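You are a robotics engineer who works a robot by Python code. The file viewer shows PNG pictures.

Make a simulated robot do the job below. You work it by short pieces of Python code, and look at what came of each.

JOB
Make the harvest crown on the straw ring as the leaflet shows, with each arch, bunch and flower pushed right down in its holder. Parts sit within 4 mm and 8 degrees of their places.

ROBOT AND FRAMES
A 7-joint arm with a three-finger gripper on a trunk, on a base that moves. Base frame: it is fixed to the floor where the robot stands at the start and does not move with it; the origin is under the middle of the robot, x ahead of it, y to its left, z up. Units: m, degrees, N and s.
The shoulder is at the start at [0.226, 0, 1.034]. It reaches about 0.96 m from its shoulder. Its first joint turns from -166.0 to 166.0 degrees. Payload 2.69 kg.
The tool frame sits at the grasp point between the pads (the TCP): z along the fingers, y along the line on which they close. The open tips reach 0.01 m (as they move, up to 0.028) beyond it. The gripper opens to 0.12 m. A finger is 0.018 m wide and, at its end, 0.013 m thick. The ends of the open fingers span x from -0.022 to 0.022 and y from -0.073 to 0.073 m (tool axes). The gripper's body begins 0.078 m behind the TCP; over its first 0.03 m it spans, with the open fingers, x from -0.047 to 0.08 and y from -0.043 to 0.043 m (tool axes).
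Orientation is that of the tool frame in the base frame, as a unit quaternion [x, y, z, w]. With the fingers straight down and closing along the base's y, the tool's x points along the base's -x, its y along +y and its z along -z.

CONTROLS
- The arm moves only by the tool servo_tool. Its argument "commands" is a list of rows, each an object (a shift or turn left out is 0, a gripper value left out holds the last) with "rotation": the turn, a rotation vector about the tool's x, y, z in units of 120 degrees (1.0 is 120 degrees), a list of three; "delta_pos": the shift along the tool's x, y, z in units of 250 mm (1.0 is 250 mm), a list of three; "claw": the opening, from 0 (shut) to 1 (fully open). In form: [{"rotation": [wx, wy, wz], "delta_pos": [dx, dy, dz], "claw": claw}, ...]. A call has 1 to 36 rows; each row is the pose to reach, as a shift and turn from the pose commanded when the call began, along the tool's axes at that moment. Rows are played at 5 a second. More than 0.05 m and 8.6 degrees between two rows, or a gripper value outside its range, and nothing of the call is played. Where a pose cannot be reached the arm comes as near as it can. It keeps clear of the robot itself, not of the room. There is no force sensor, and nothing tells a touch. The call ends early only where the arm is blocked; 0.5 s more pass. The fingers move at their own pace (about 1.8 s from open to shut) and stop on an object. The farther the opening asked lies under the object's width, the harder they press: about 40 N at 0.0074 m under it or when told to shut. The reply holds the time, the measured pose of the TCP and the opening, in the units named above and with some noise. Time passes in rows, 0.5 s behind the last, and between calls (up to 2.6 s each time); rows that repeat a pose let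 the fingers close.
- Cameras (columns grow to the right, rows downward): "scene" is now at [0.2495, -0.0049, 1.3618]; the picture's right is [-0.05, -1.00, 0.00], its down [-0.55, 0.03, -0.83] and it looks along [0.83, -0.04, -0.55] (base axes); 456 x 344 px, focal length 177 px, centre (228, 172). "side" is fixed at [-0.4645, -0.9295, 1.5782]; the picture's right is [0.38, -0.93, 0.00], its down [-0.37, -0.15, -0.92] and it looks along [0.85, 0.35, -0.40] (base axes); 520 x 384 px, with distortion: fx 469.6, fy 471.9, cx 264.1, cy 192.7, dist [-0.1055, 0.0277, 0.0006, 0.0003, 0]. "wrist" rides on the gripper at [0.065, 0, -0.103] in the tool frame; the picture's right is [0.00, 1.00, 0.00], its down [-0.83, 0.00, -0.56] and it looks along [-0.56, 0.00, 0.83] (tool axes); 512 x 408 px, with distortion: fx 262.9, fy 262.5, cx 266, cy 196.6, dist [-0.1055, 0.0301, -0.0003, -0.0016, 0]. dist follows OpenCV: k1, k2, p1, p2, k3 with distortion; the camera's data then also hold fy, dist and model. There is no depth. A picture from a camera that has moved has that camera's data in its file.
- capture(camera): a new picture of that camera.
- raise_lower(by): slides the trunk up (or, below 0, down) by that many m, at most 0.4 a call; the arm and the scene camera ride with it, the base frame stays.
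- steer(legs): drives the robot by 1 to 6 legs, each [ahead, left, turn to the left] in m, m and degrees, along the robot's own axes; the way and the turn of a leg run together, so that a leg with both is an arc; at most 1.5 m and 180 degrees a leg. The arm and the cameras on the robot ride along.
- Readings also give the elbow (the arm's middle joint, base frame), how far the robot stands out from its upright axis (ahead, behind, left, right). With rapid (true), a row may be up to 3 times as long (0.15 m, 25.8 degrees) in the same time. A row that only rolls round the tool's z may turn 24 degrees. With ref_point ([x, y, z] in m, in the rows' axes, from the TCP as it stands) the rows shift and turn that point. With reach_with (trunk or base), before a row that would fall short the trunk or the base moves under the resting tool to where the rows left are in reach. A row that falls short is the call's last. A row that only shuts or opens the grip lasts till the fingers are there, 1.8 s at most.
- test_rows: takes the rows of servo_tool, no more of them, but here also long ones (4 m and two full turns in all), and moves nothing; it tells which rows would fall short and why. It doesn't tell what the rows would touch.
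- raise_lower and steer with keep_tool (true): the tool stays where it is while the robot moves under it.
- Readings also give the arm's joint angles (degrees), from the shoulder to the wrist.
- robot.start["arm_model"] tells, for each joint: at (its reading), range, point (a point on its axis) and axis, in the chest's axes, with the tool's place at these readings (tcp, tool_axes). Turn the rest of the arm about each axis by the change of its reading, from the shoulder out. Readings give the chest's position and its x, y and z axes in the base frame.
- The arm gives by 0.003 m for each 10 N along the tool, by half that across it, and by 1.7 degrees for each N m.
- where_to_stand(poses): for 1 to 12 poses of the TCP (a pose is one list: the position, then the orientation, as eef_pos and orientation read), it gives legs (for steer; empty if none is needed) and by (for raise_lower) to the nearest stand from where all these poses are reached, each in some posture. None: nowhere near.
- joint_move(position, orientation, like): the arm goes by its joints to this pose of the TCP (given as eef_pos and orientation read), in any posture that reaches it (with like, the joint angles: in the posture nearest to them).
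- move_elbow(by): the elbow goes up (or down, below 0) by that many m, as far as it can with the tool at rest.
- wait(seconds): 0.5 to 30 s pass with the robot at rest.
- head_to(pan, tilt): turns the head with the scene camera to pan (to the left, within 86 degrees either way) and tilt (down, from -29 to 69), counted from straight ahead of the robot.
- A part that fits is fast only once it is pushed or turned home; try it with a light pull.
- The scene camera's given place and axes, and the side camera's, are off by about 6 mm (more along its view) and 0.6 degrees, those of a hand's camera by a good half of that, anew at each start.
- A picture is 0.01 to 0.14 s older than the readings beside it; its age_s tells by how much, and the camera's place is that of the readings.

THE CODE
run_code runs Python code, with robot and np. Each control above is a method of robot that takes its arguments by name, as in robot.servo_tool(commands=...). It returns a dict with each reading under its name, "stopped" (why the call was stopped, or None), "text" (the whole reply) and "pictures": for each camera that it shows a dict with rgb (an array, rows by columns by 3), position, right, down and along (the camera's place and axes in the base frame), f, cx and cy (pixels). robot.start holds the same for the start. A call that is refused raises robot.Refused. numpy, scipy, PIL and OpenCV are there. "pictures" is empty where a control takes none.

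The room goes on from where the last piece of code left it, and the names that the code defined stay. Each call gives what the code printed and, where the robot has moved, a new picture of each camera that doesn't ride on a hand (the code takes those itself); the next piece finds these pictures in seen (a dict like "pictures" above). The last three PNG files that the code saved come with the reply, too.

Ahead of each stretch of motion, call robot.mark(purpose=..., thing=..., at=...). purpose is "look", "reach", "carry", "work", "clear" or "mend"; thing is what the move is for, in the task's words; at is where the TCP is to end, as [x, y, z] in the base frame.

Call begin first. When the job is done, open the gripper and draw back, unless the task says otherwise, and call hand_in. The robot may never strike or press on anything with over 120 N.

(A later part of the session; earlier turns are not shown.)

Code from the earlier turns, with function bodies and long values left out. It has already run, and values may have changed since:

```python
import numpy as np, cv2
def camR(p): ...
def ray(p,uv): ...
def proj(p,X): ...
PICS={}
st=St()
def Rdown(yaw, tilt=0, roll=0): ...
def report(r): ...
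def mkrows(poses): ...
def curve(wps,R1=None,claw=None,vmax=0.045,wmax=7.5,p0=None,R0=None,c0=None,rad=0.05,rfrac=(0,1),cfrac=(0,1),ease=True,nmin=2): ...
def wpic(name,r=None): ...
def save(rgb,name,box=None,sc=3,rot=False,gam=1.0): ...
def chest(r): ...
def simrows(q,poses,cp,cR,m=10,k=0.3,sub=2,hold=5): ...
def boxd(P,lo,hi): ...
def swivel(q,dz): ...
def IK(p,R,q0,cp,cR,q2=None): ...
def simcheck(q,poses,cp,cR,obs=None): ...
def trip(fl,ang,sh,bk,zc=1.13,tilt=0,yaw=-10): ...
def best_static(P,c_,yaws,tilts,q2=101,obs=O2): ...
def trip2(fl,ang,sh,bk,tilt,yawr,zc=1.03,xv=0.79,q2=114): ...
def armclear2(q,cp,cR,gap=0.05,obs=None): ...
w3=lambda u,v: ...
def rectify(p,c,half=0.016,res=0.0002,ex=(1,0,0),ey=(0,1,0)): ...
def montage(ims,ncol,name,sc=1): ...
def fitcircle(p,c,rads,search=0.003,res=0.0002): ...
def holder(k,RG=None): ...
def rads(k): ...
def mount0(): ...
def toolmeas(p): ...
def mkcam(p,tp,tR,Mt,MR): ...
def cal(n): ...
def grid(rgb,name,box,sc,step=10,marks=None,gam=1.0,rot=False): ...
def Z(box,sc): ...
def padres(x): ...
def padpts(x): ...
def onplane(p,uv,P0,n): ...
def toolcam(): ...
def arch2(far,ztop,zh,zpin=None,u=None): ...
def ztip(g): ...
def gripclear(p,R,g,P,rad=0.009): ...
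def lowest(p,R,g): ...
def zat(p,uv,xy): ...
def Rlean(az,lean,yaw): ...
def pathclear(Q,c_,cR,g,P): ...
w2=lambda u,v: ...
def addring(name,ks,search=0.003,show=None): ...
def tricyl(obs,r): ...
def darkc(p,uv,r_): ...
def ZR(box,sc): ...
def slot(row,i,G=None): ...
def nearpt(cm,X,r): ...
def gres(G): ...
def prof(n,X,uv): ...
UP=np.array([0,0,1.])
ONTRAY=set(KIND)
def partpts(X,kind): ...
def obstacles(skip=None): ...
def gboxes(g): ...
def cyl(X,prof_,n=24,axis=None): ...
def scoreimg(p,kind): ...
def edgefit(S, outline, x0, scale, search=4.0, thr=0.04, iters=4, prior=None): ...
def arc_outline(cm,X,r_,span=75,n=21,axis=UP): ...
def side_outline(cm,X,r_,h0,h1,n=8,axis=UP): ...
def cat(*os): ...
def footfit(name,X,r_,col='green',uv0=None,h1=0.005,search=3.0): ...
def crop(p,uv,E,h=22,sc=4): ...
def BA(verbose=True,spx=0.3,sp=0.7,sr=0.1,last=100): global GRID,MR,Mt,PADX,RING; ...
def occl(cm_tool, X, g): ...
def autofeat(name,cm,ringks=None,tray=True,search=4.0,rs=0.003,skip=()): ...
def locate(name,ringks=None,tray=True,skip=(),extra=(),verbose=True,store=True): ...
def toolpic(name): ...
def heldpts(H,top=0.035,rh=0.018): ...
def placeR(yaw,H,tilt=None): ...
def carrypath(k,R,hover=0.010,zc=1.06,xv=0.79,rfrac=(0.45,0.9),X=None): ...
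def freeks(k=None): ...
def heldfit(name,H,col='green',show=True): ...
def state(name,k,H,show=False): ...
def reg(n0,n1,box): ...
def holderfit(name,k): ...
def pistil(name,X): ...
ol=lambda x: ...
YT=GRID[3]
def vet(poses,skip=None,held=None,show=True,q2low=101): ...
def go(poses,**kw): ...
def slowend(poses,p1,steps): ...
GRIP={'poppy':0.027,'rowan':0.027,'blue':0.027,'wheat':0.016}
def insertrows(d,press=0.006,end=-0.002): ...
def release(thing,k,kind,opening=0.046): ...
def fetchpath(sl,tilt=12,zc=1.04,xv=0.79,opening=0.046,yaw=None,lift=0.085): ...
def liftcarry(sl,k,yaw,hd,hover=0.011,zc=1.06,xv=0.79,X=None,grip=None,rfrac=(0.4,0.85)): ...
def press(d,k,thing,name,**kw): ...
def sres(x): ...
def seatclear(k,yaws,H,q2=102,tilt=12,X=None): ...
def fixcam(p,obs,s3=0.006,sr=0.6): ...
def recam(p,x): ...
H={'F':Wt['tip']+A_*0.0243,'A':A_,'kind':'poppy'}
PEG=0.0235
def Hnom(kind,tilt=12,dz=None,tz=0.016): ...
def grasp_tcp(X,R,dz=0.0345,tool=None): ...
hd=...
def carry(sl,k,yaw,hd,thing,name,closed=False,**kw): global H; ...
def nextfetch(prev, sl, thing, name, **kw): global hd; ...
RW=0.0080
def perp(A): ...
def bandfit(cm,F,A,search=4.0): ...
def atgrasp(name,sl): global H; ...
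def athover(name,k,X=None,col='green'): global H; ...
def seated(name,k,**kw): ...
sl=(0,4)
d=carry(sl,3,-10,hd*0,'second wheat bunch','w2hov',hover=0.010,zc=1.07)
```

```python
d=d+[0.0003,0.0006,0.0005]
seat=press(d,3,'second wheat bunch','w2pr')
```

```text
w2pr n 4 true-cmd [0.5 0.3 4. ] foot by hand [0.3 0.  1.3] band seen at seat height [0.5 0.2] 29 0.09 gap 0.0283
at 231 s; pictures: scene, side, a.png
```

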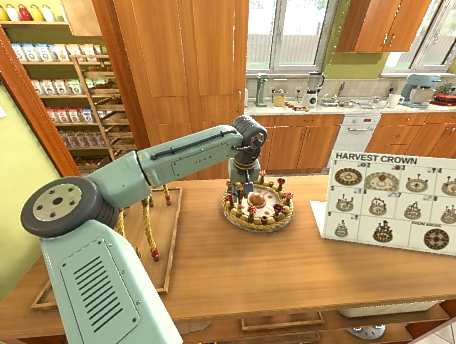

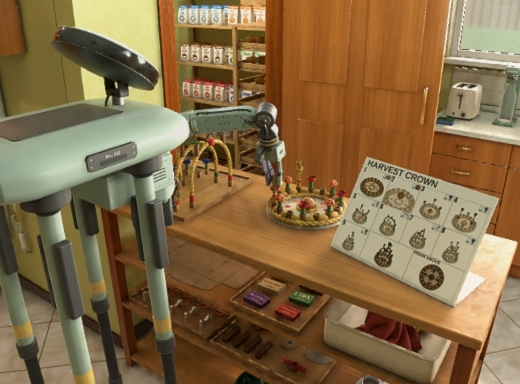

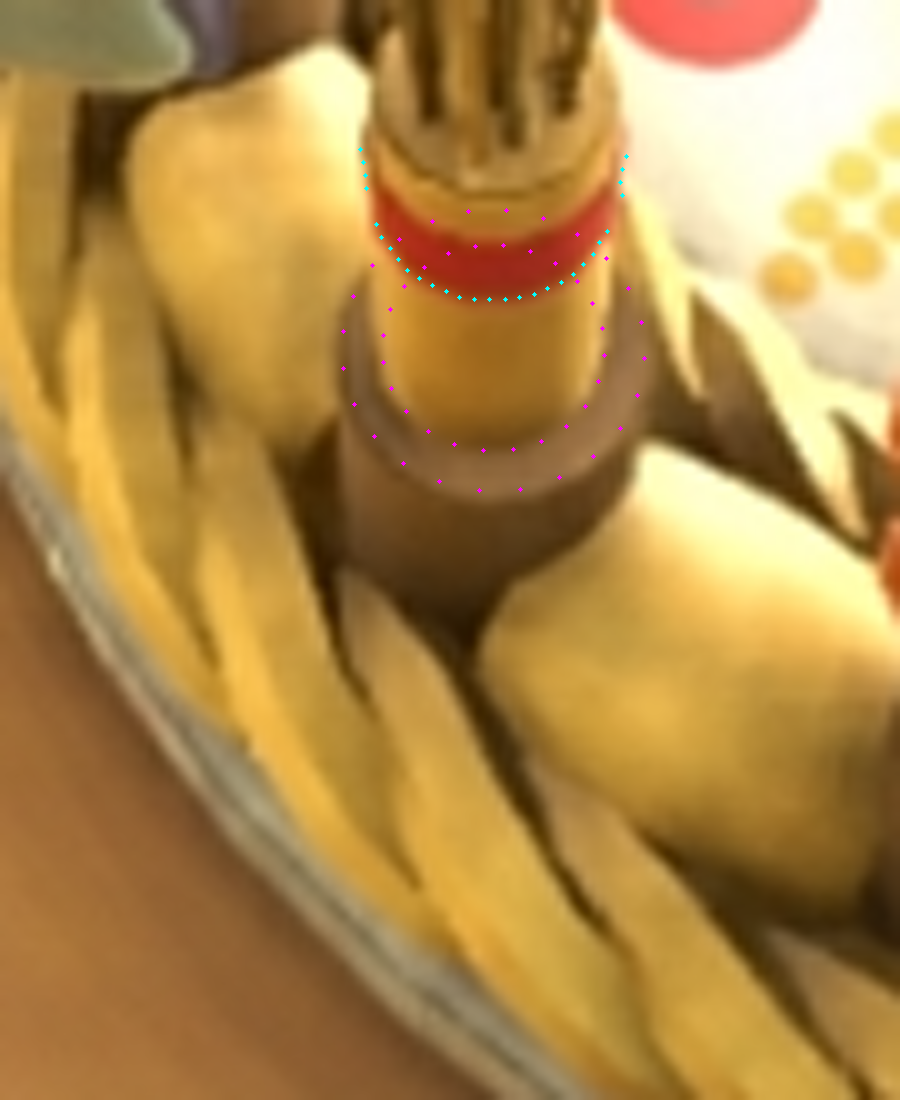

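```python
ims=[]
for n in('w2hov','w2pr'):
    cm=cal(n);X=holder(7);uv=proj(cm,X);B,E,med=bandfit(cm,X,UP);print(n,((B-X)*1000).round(1),len(E),med,np.degrees(np.arccos(-ray(cm,uv)[2])))
    b=(int(uv[0])-20,int(uv[1])-25,int(uv[0])+20,int(uv[1])+45)
    ims.append(grid(cm['rgb'],None,b,12,marks=[E,(proj(cm,cyl(X,[(0.0112,0),(RW,0)])),(255,0,255))],rot=True))
montage(ims,2,'a.png')
ps_=robot.capture(camera='side')['pictures']['side'];save(ps_['rgb'],'b.png',(255,130,365,240),9)
```

```text
w2hov [ 1.3  0.6 21. ] 29 0.19083448290347965 50.62613005480351
w2pr [ 1.2  0.5 21. ] 27 0.06356473418590354 55.51324296853277
at 231 s; pictures: a.png, b.png
```

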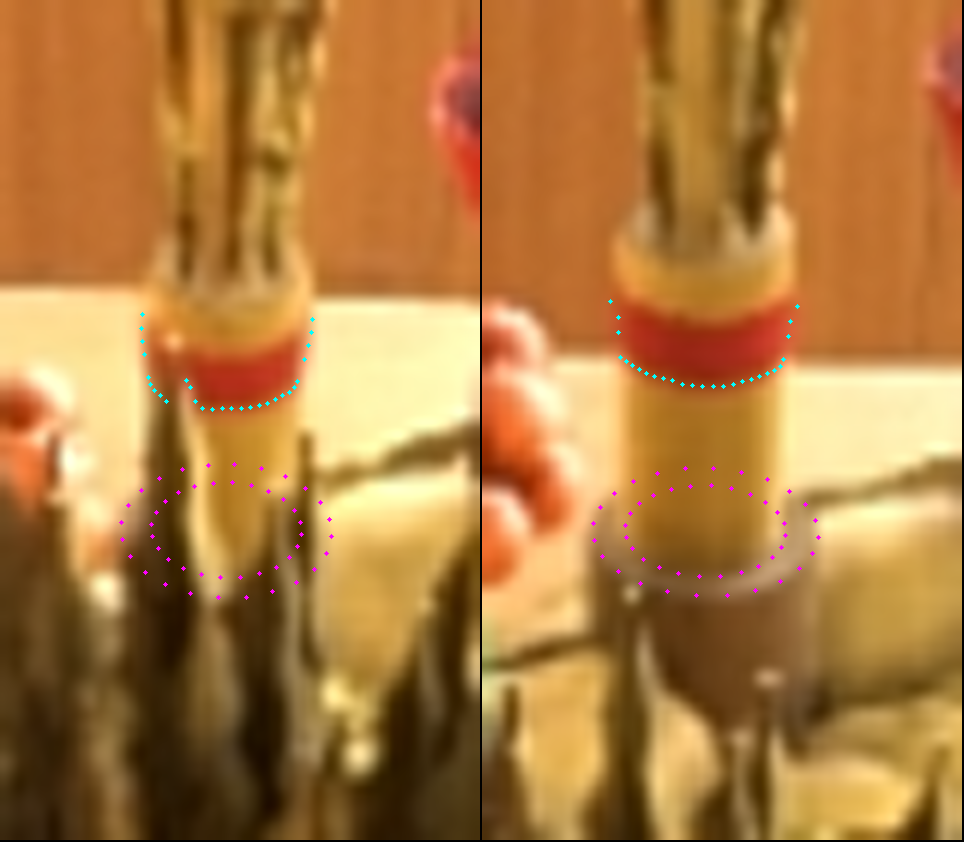

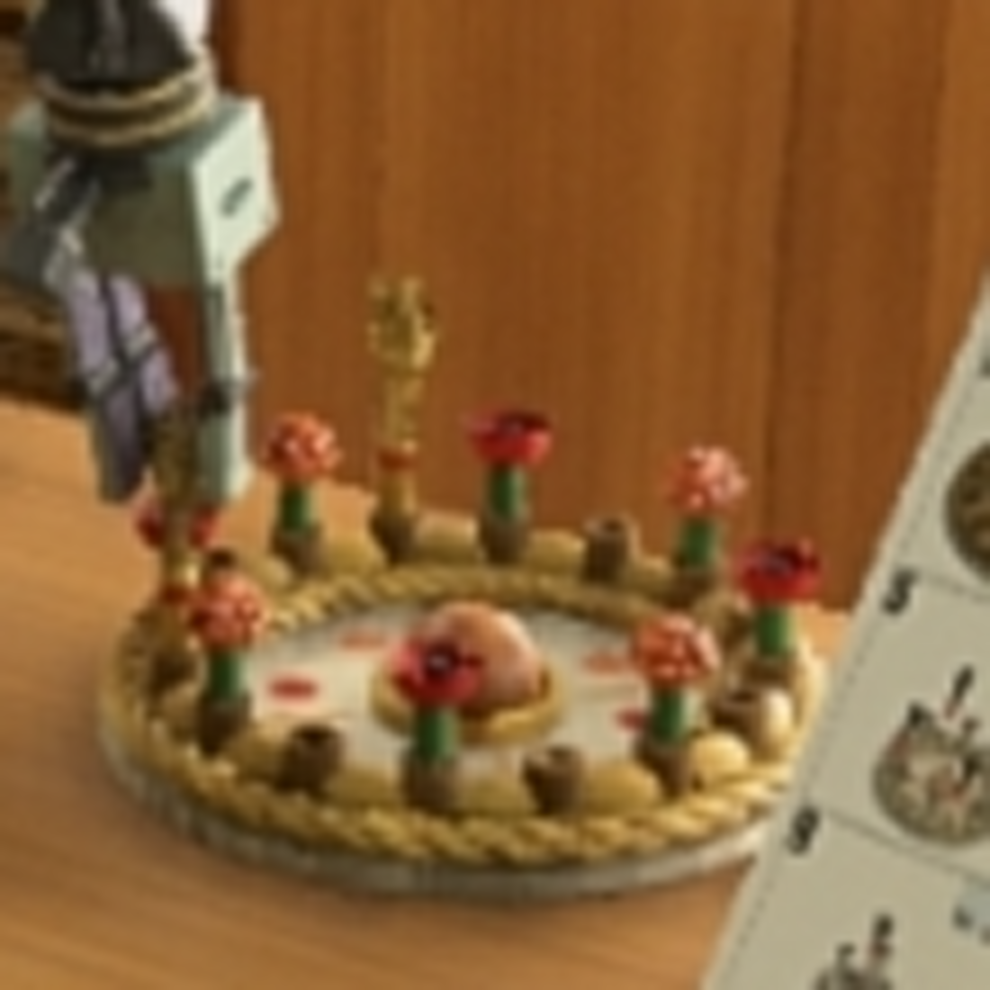

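```python
sl=(1,5);nextfetch(('second wheat bunch',3,'wheat',0.042),sl,'third wheat bunch','w3at',opening=0.042,zc=1.05,tilt=16,lift=0.07)
```

```text
rows 24 {'arm': (0.087, 'elbow', 0), 'grip': (0.037, 'dtip', 23), 'low': (0.054, 'fore', 0)} q end [-73.  95.  71.  61. -87. -94.   8.] q4 54..132 q6min -108 q7 -66..10
t 237.0 stop None eef [1.0953, 0.1023, 0.969] err mm [-1.7  0.9 -1.6] rot [-0.11  0.09  0.21] gap 0.0426 
   q [-74.2, 98.2, 76.0, 61.1, -92.8, -90.3, 7.2] elbow [0.6835, 0.0864, 1.0951] chest [0.385, -0.1845, 1.0366]
w3at feats [('gF', 0.1), ('rF', 0.2)] 
   true-cmd mm [-1.5  1.  -1.5] deg [-0.11  0.09  0.24] true-read [ 0.   0.2 -0.3]
band vs slot [-0.5  0.3 21. ] 28 0.1
head in tool [-1.4 -0.6 11.9]
at 237 s; pictures: scene, side, a.png
```

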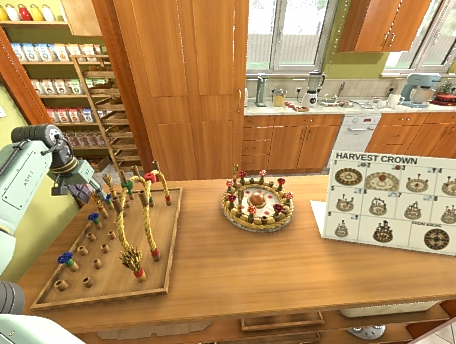

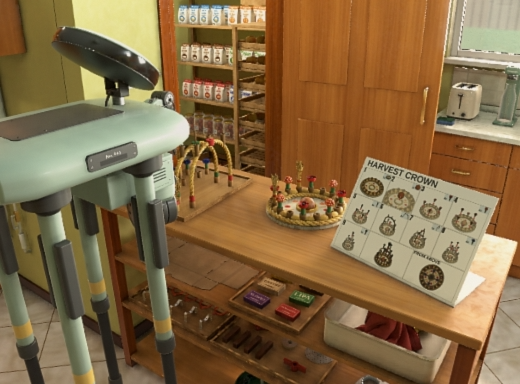

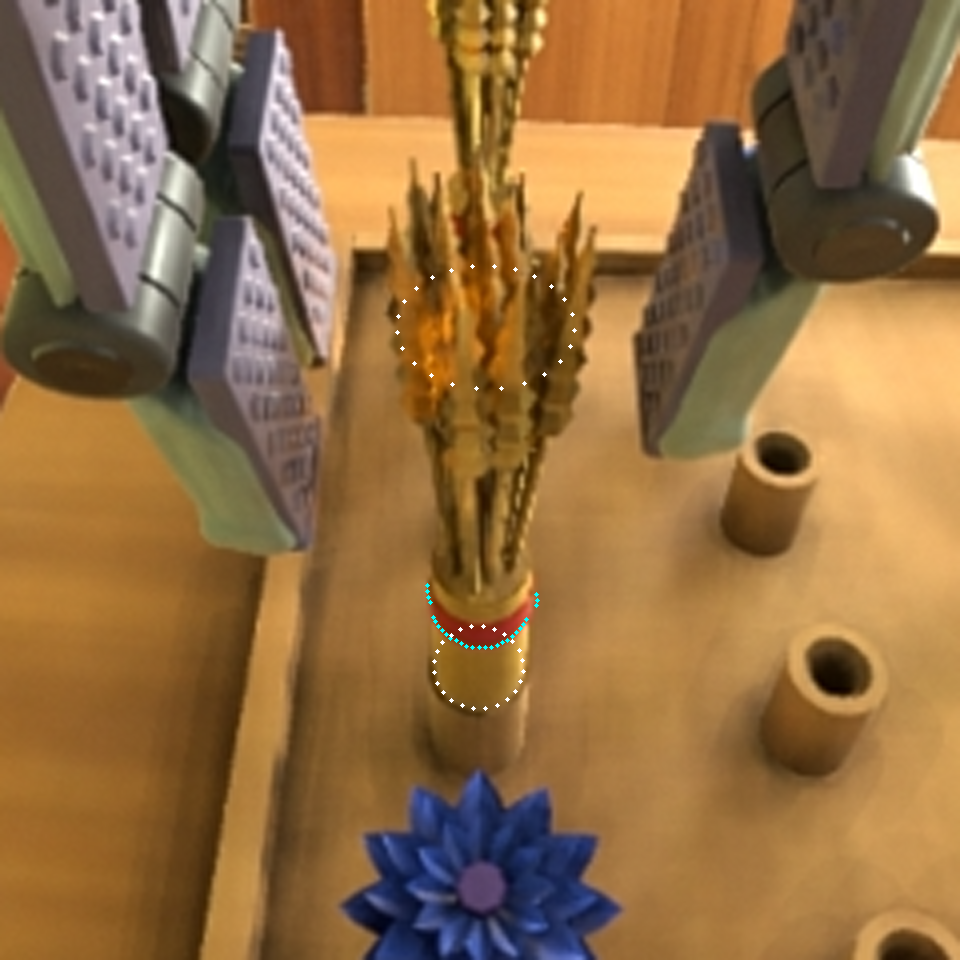

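```python
d=carry(sl,15,-5,hd*0,'third wheat bunch','w3hov',hover=0.010,zc=1.07)
```

```text
rows 26 {'arm': (0.086, 'elbow', 25), 'grip': (0.054, 'dtip', 25), 'low': (0.068, 'upper', 25), 'held': (0.022, '', 25)} q end [-22. 112.  79.  95. -97. -96. -83.] q4 45..125 q6min -106 q7 -83..14
30 every row is in reach
t 244.0 stop None eef [0.9115, -0.551, 1.0145] err mm [ 2.1  1.1 -0.9] rot [-0.12  0.04  0.1 ] gap 0.0285 
   q [-22.1, 112.0, 79.0, 95.0, -97.2, -96.3, -83.3] elbow [0.8128, -0.1901, 1.1755] chest [0.3854, -0.1816, 1.0346]
w3hov feats [(1, 0.3), (5, 0.6), (11, 0.1)] 
   true-cmd mm [ 1.3  0.9 -0.1] deg [-0.17  0.04  0.03] true-read [-0.1  0.2  0.3]
band moved [ 0.73  0.25 -0.21] 28 0.15 axis in base [0.8 0.9] gap 0.0285
tip-holder mm [-0.1  0.3  9.9] expected [-0.5 -0.3  9.5]
at 244 s; pictures: scene, side, a.png, b.png
```

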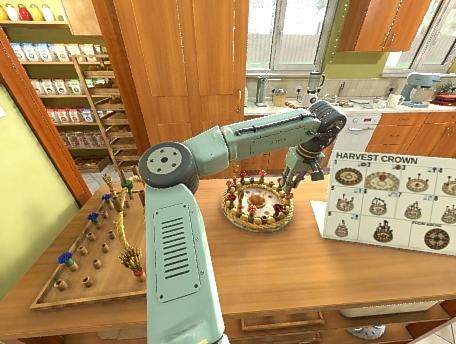

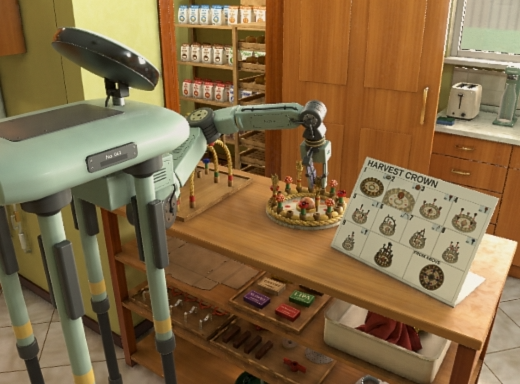

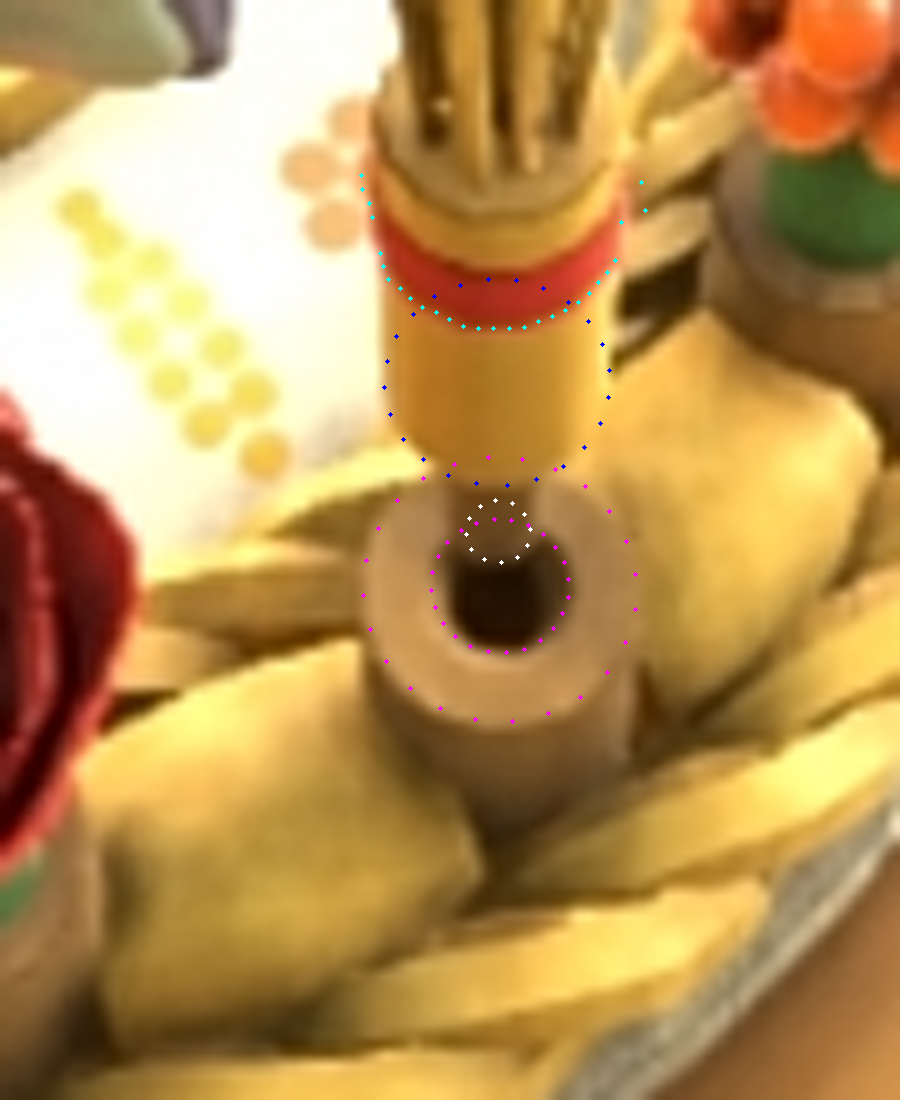

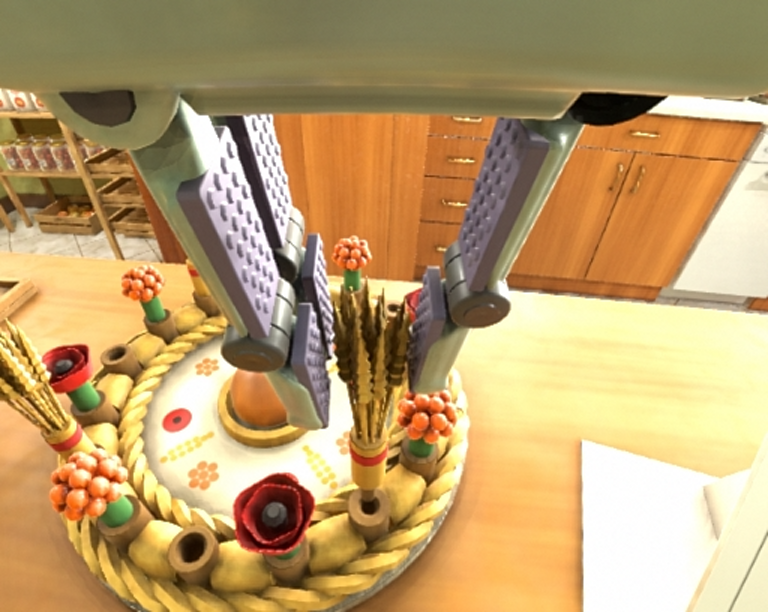

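```python
d=d+[0.0005,0.0005,0]
seat=press(d,15,'third wheat bunch','w3pr')
```

```text
w3pr n 3 true-cmd [1.5 0.6 1.9] foot by hand [0.7 0.2 0.4] band seen at seat height [0.4 0.6] 29 0.09 gap 0.0285
at 246 s; pictures: scene, side, a.png
```

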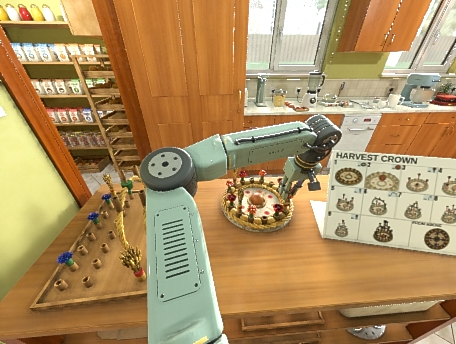

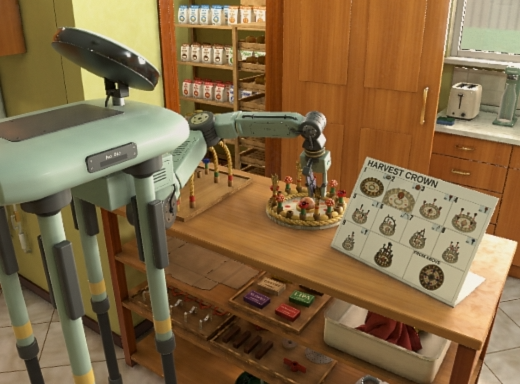

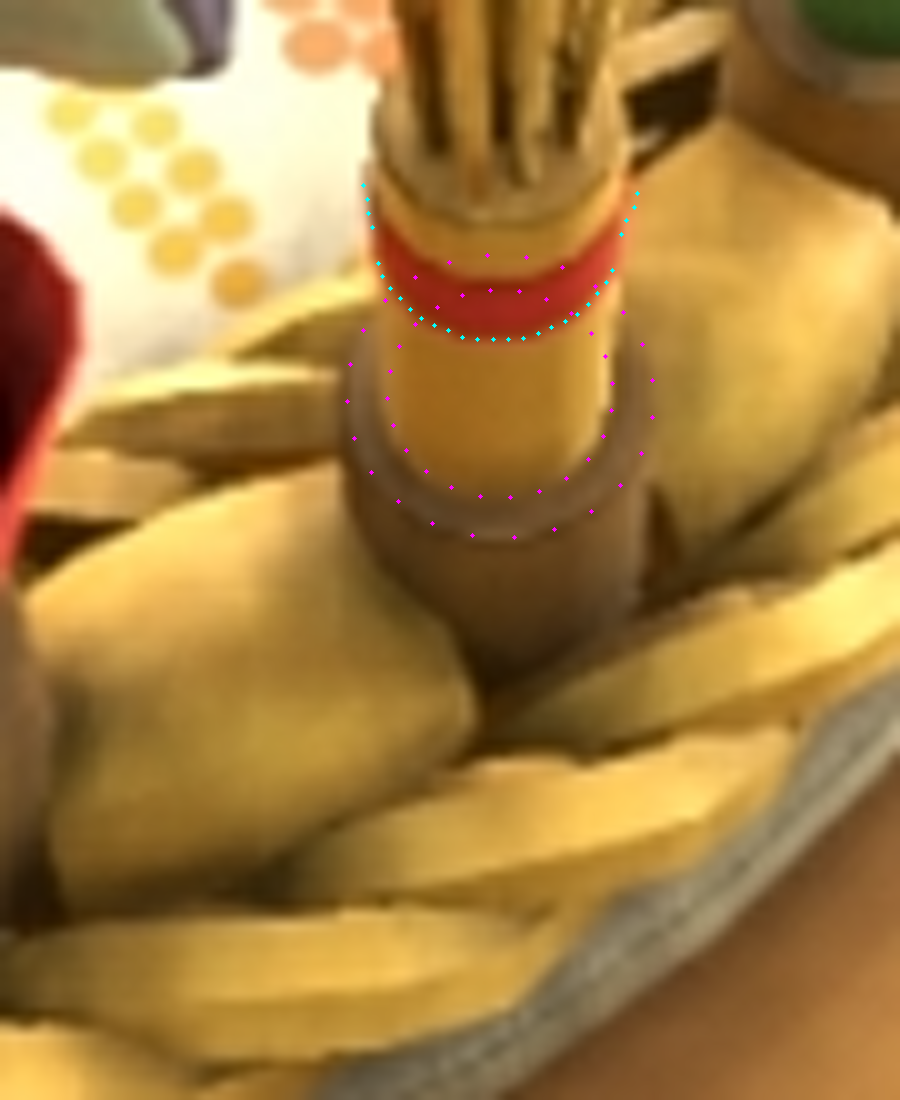

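```python
for n in PICS:
    if 'cmd' not in PICS[n]: continue
    try: cm=cal(n)
    except Exception as e: continue
    o=[]
    for nm,X in(('g',np.array([1.0005,-0.044,1.05])),('r',np.array([0.989,-0.113,1.06]))):
        dep=(X-cm['position'])@cm['along'];uv=proj(cm,X)
        c_=(X-cm['position'])@camR(cm)
        if dep>0.03 and abs(c_[0]/dep)<1.2 and abs(c_[1]/dep)<1 and 0<uv[0]<512 and 0<uv[1]<345: o.append((nm,uv.round(0),round(dep,2)))
    if o: print(n,o)
sl=(1,7)
for tl in(24,28,32):
    cp,cR=chest(st.r);R=Rdown(YT,tl)
    for lift in(0,0.08):
        pp=grasp_tcp(slot(*sl),R,0.085)+[0,0,lift];q,e=IK(pp,R,[-60,102,85,60,-95,-95,-10],cp,cR,100);print(tl,lift,q.round(0),round(e,2))
```

```text
ball1 [('g', array([447., 343.]), np.float64(0.23))]
rw0 [('g', array([499., 312.]), np.float64(0.23)), ('r', array([434., 325.]), np.float64(0.22))]
24 0 [-59. 100.  81.  37. -96. -80.  16.] 0.0
24 0.08 [-40. 102.  -0.  13. -13. -94.  32.] 0.12
28 0 [-64. 100.  83.  46. -99. -75.  13.] 0.0
28 0.08 [-55. 100.  57.  32. -76. -89.  19.] 0.0
32 0 [ -68.  100.   84.   52. -101.  -69.   11.] 0.0
32 0.08 [-61. 100.  66.  42. -86. -83.  14.] 0.0
at 246 s; pictures: none, as the robot has not moved
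```

```python
sl=(1,7);c0=st.claw;st.claw=0.042/0.12
R30=Rdown(YT,30);g1=grasp_tcp(slot(*sl),R30,0.085)
pm=np.array([0.92,0.105,1.045])
aA=curve([st.p+[0,0,0.07],[0.815,-0.24,1.05],[0.81,-0.03,1.05],[0.84,0.105,1.05],pm],R30,rad=[0.05,0.1,0.1,0.07],rfrac=(0.3,0.9),vmax=0.048)
aB=slowend(curve([[g1[0]-0.01,g1[1],1.035],g1+[0,0,0.04]],R30,p0=pm,R0=R30,rad=0.04,vmax=0.048),g1,(0.022,0.008,0.0))
st.claw=c0
b_=vet(aA+aB,sl)
cp,cR=chest(st.r)
if min(v[0] for v in b_.values())>0.01:
    release('third wheat bunch',15,'wheat',0.042)
    robot.mark(purpose='reach',thing='fourth wheat bunch',at=[float(x) for x in g1])
    r=go(aA);p=wpic('pass2');cm=locate('pass2');save(p['rgb'],'a.png',None,2,rot=True)
    print(robot.test_rows(commands=mkrows(aB))['text'])
```

```text
rows 29 {'arm': (0.051, 'elbow', 28), 'grip': (0.034, 'stip', 28), 'low': (0.066, 'upper', 0)} q end [-63.  90.  60.  49. -76. -83.  13.] q4 44..135 q6min -107 q7 -84..14
t 250.9 stop None eef [0.9192, 0.1057, 1.0447] err mm [-0.8  0.7 -0.3] rot [-0.    0.12 -0.  ] gap 0.0416 
   q [-104.5, 88.1, 56.0, 102.4, -94.4, -93.8, -2.8] elbow [0.5075, 0.1551, 1.0467] chest [0.3851, -0.1829, 1.0386]
pass2 feats [((1, 4), 0.4), ('gF', 0.7), ('rF', 0.3)] 
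   true-cmd mm [-1.4  0.  -1.5] deg [ 0.03  0.24 -0.  ] true-read [-0.5  0.1 -0.7]
every row is in reach
at 251 s; pictures: scene, side, a.png
```

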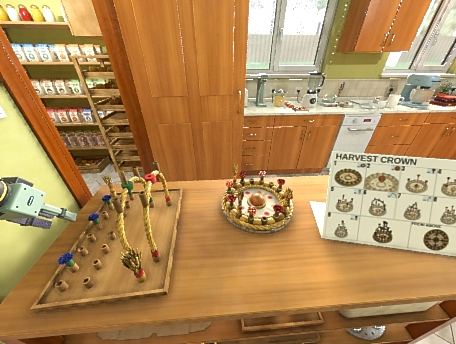

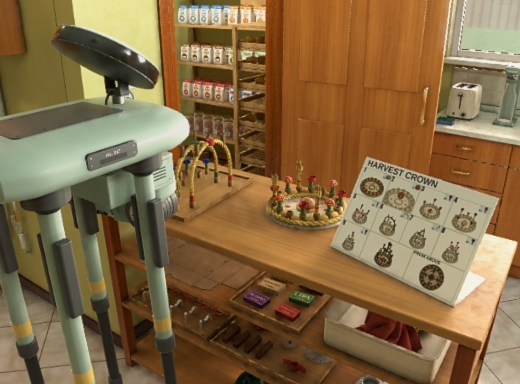

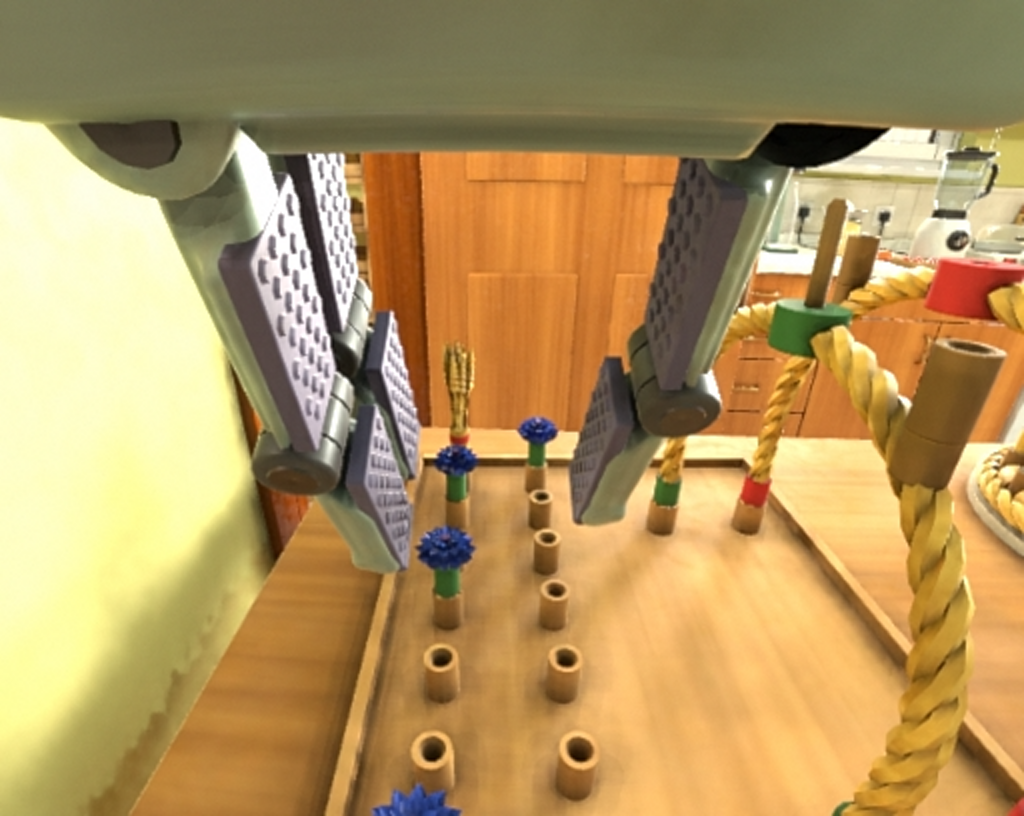

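```python
b_=vet(aB,sl)
if min(v[0] for v in b_.values())>0.01:
    r=go(aB);hd=atgrasp('w4at',sl)
    a3,H1,hp=liftcarry(sl,11,-10,hd*0,hover=0.01,zc=1.07);vet(a3[2:],sl,heldpts(H1,0.085,0.015));print(robot.test_rows(commands=mkrows(a3[:36]))['text'],len(a3))
```

```text
rows 11 {'arm': (0.07, 'elbow', 10), 'grip': (0.034, 'stip', 10)} q end [-64.  93.  68.  49. -83. -79.  12.] q4 45..100 q6min -93 q7 -3..14
t 254.1 stop None eef [1.1915, 0.0863, 0.9683] err mm [-1.3  0.5 -1. ] rot [-0.11  0.12 -0.03] gap 0.0416 
   q [-64.4, 93.4, 69.0, 49.1, -84.7, -78.6, 11.9] elbow [0.7334, 0.0517, 1.0652] chest [0.3854, -0.1815, 1.0334]
w4at feats [] 
   true-cmd mm [-0.6 -0.3 -1.5] deg [-0.09  0.06  0.02] true-read [0. 0. 0.]
band vs slot [ 0.6 -0.2 21. ] 29 0.18
head in tool [-1.8  0.3 12.3]
rows 34 {'arm': (0.072, 'elbow', 0), 'grip': (0.038, 'dtip', 0), 'held': (0.001, '', 27), 'low': (0.078, 'elbow', 5)} q end [-14. 106.  82.  72. -76. -88. -62.] q4 28..133 q6min -104 q7 -85..20
every row is in reach 36
at 254 s; pictures: scene, side, a.png
```

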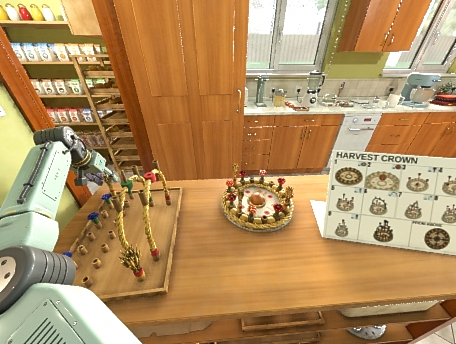

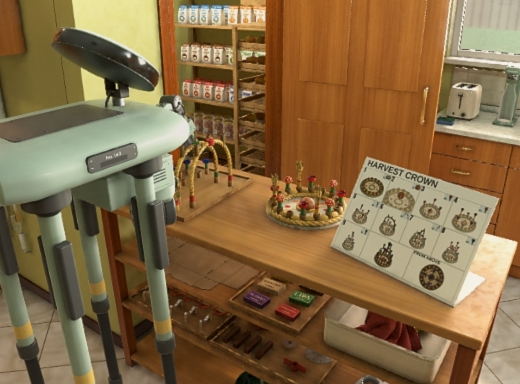

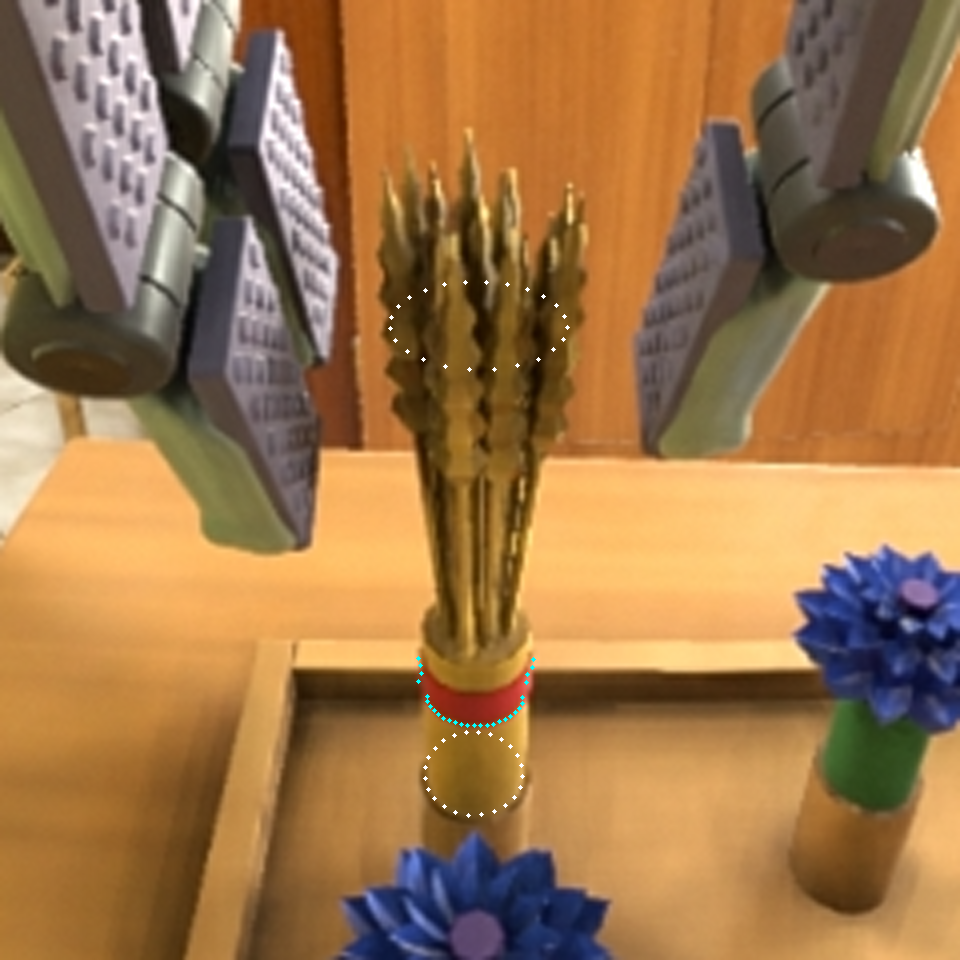

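```python
def liftrows(cl,zs=(0.005,0.016,0.034),closed=False,cor=np.zeros(3)):
    g0=st.p+st.R.apply(cor);ps=[]
    if np.any(cor): ps+=[(g0,st.R,st.claw)]
    if not closed: ps+=[(g0,st.R,cl),(g0,st.R,cl)]
    return ps+[(g0+[0,0,z],st.R,cl) for z in zs],g0
cl=GRIP['wheat']/0.12;ps,g0=liftrows(cl);R=placeR(-15,H,30);hp=holder(11)+[0,0,PEG+0.01]-R.apply(H['F'])
a3=ps+curve([[g0[0]-0.005,g0[1],1.07],[1.178,-0.04,1.11],[1.17,-0.2,1.11],[1.172,-0.47,1.10],[hp[0],hp[1],hp[2]+0.06],hp+[0,0,0.012]],R,p0=ps[-1][0],c0=cl,rad=[0.03,0.06,0.1,0.08,0.04],rfrac=(0.4,0.85),vmax=0.048)+[(hp,R,cl)]
b_=vet(a3[4:],sl,heldpts(H,0.085,0.015),q2low=93);t=robot.test_rows(commands=mkrows(a3))['text'];print(len(a3),t)
cp,cR=chest(st.r);Q=simrows(st.r['joint angles'],a3,cp,cR,m=8,k=1);print(Q[::2].round(0))
```

```text
rows 21 {'arm': (0.049, 'elbow', 12), 'grip': (0.056, 'dtip', 20), 'low': (-0.008, 'fore', 10), 'held': (0.022, '', 20)} q end [-15. 105.  81.  73. -77. -86. -57.] q4 39..73 q6min -89 q7 -57..14
25 every row is in reach
[[-64.  94.  69.  49. -85. -79.  12.]
 [-64.  94.  69.  49. -85. -79.  12.]
 [-63.  97.  68.  45. -86. -81.  13.]
 [-59. 103.  66.  39. -87. -86.  14.]
 [-60. 104.  66.  53. -88. -88.   0.]
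 [-57. 106.  67.  62. -87. -88. -12.]
 [-52. 107.  68.  67. -86. -88. -22.]
 [-43. 108.  70.  67. -85. -88. -29.]
 [-33. 109.  73.  63. -84. -88. -33.]
 [-22. 110.  76.  58. -82. -88. -36.]
 [-17. 110.  78.  63. -81. -89. -45.]
 [-14. 108.  80.  70. -79. -88. -55.]
 [-15. 105.  81.  73. -77. -86. -57.]
 [-15. 105.  81.  73. -77. -86. -57.]]
at 254 s; pictures: scene, side
```

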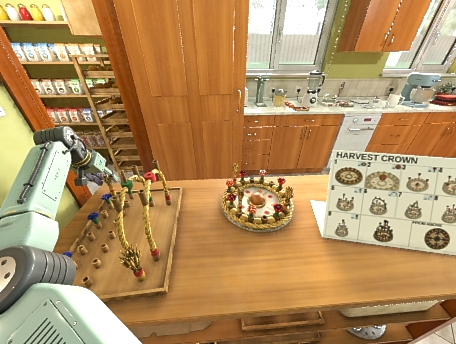

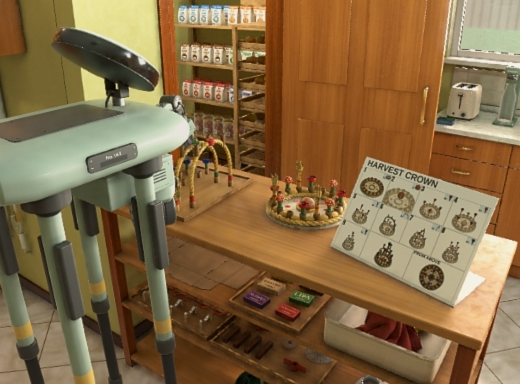

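```python
a3=ps+curve([[g0[0]-0.005,g0[1],1.075],[1.178,-0.03,1.14],[1.17,-0.2,1.145],[1.172,-0.47,1.11],[hp[0],hp[1],hp[2]+0.06],hp+[0,0,0.012]],R,p0=ps[-1][0],c0=cl,rad=[0.03,0.06,0.1,0.08,0.04],rfrac=(0.4,0.85),vmax=0.048)+[(hp,R,cl)]
b_=vet(a3[4:],sl,heldpts(H,0.085,0.015),q2low=99);t=robot.test_rows(commands=mkrows(a3))['text'];print(len(a3),t)
if min(v[0] for v in b_.values())>0.015 and 'every row' in t:
    robot.mark(purpose='carry',thing='fourth wheat bunch',at=[float(x) for x in hp-[0,0,0.033]])
    r=go(a3);ONTRAY.discard(sl);d=athover('w4hov',11)
```

```text
rows 21 {'arm': (0.058, 'elbow', 12), 'grip': (0.056, 'dtip', 20), 'held': (0.022, '', 20), 'low': (0.017, 'fore', 11)} q end [-15. 106.  82.  73. -77. -86. -57.] q4 37..73 q6min -91 q7 -57..15
25 every row is in reach
t 260.7 stop None eef [1.0738, -0.5854, 1.0153] err mm [1.5 1.2 1.1] rot [-0.42  0.18  0.1 ] gap 0.0288 
   q [-15.5, 105.2, 81.0, 73.2, -77.2, -86.1, -56.9] elbow [0.8294, -0.2267, 1.1351] chest [0.3854, -0.1815, 1.0333]
w4hov feats [(9, 0.0)] 
   true-cmd mm [1.5 0.8 2. ] deg [-0.41  0.16  0.07] true-read [-0.   0.2  0. ]
band moved [-0.03 -0.29  0.02] 29 0.19 axis in base [0.3 0.9] gap 0.0288
tip-holder mm [ 1.  -0.7 12. ] expected [ 0.6 -1.2 10.6]
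at 261 s; pictures: scene, side, a.png, b.png
```

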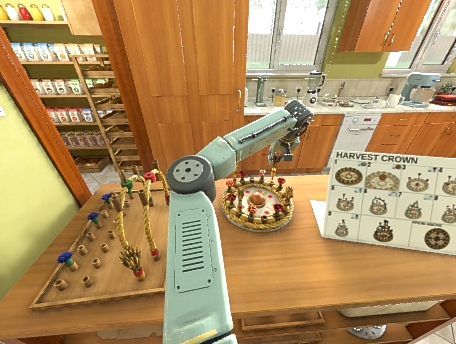

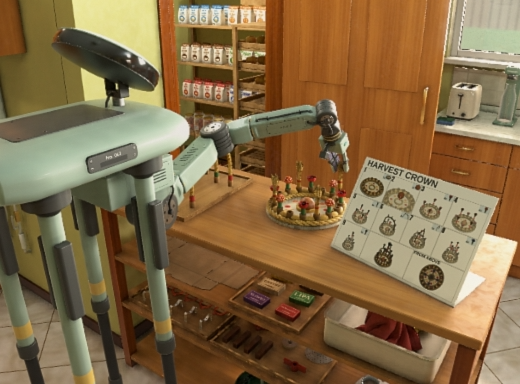

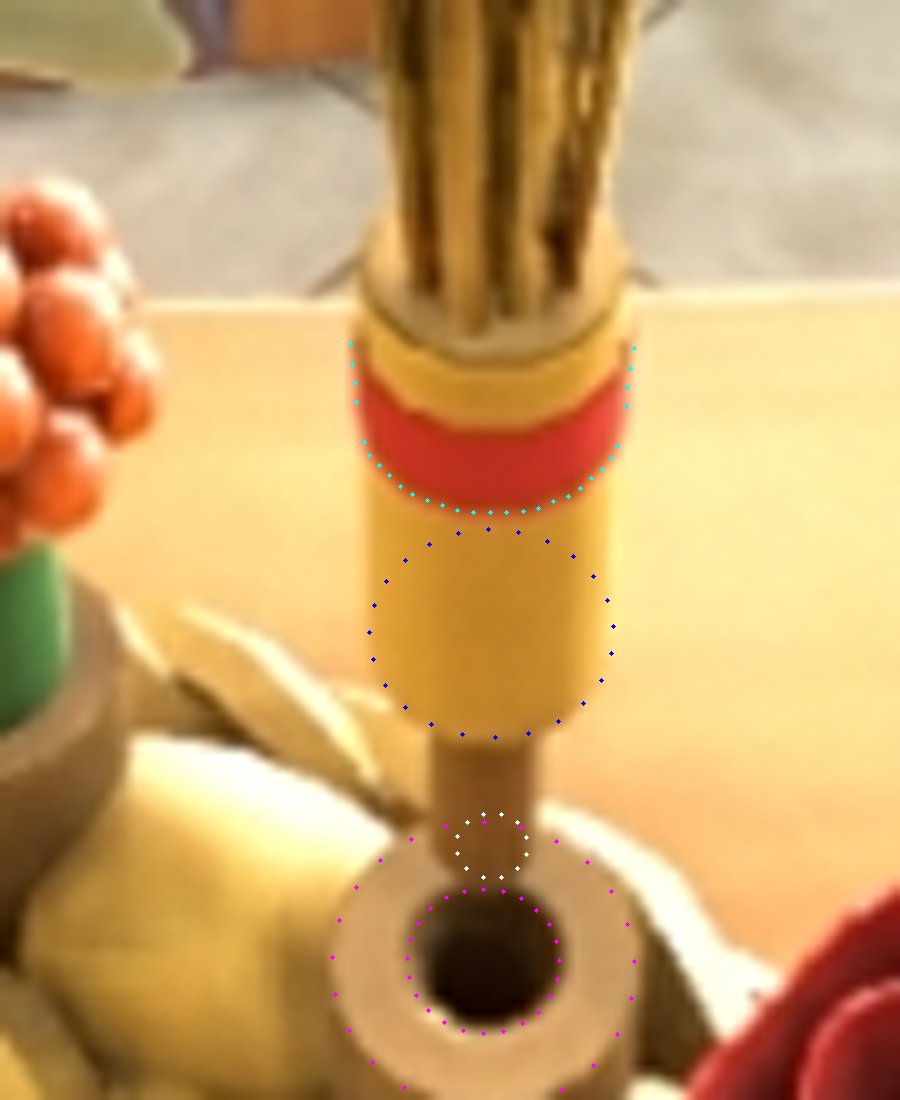

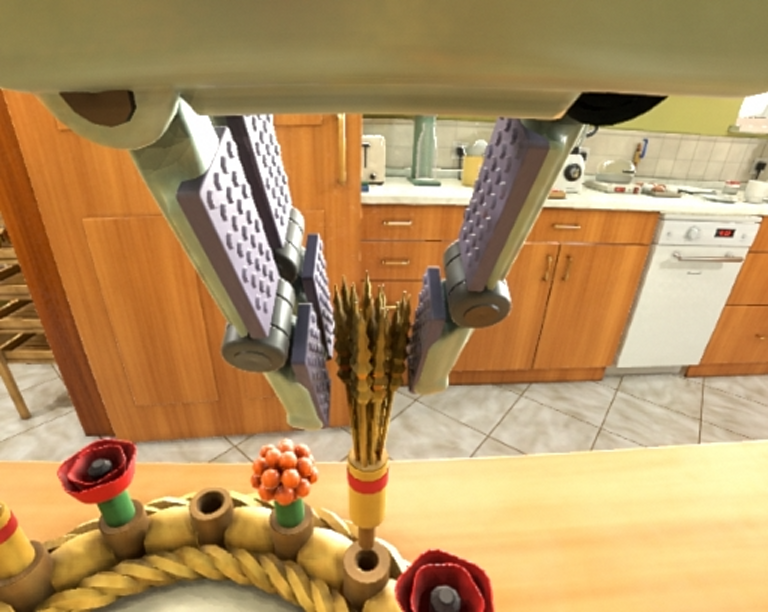

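```python
d=d+[0.0004,0.0008,0.0004]
seat=press(d,11,'fourth wheat bunch','w4pr');report(st.r)
cm=cal('pass2');grid(cm['rgb'],'b.png',(0,150,170,320),6,rot=True)
```

```text
w4pr n 1 true-cmd [0.9 0.7 3.5] foot by hand [0.3 0.  0.5] band seen at seat height [0.7 0.2] 29 0.18 gap 0.0288
t 262.6 stop None eef [1.0727, -0.585, 0.9806] err mm [1.4 1.2 2.9] rot [-0.48 -0.29  0.1 ] gap 0.0288 
   q [-16.8, 102.0, 82.1, 76.7, -74.2, -84.3, -59.3] elbow [0.833, -0.2222, 1.1127] chest [0.3851, -0.1813, 1.0334]
at 263 s; pictures: scene, side, a.png, b.png
```

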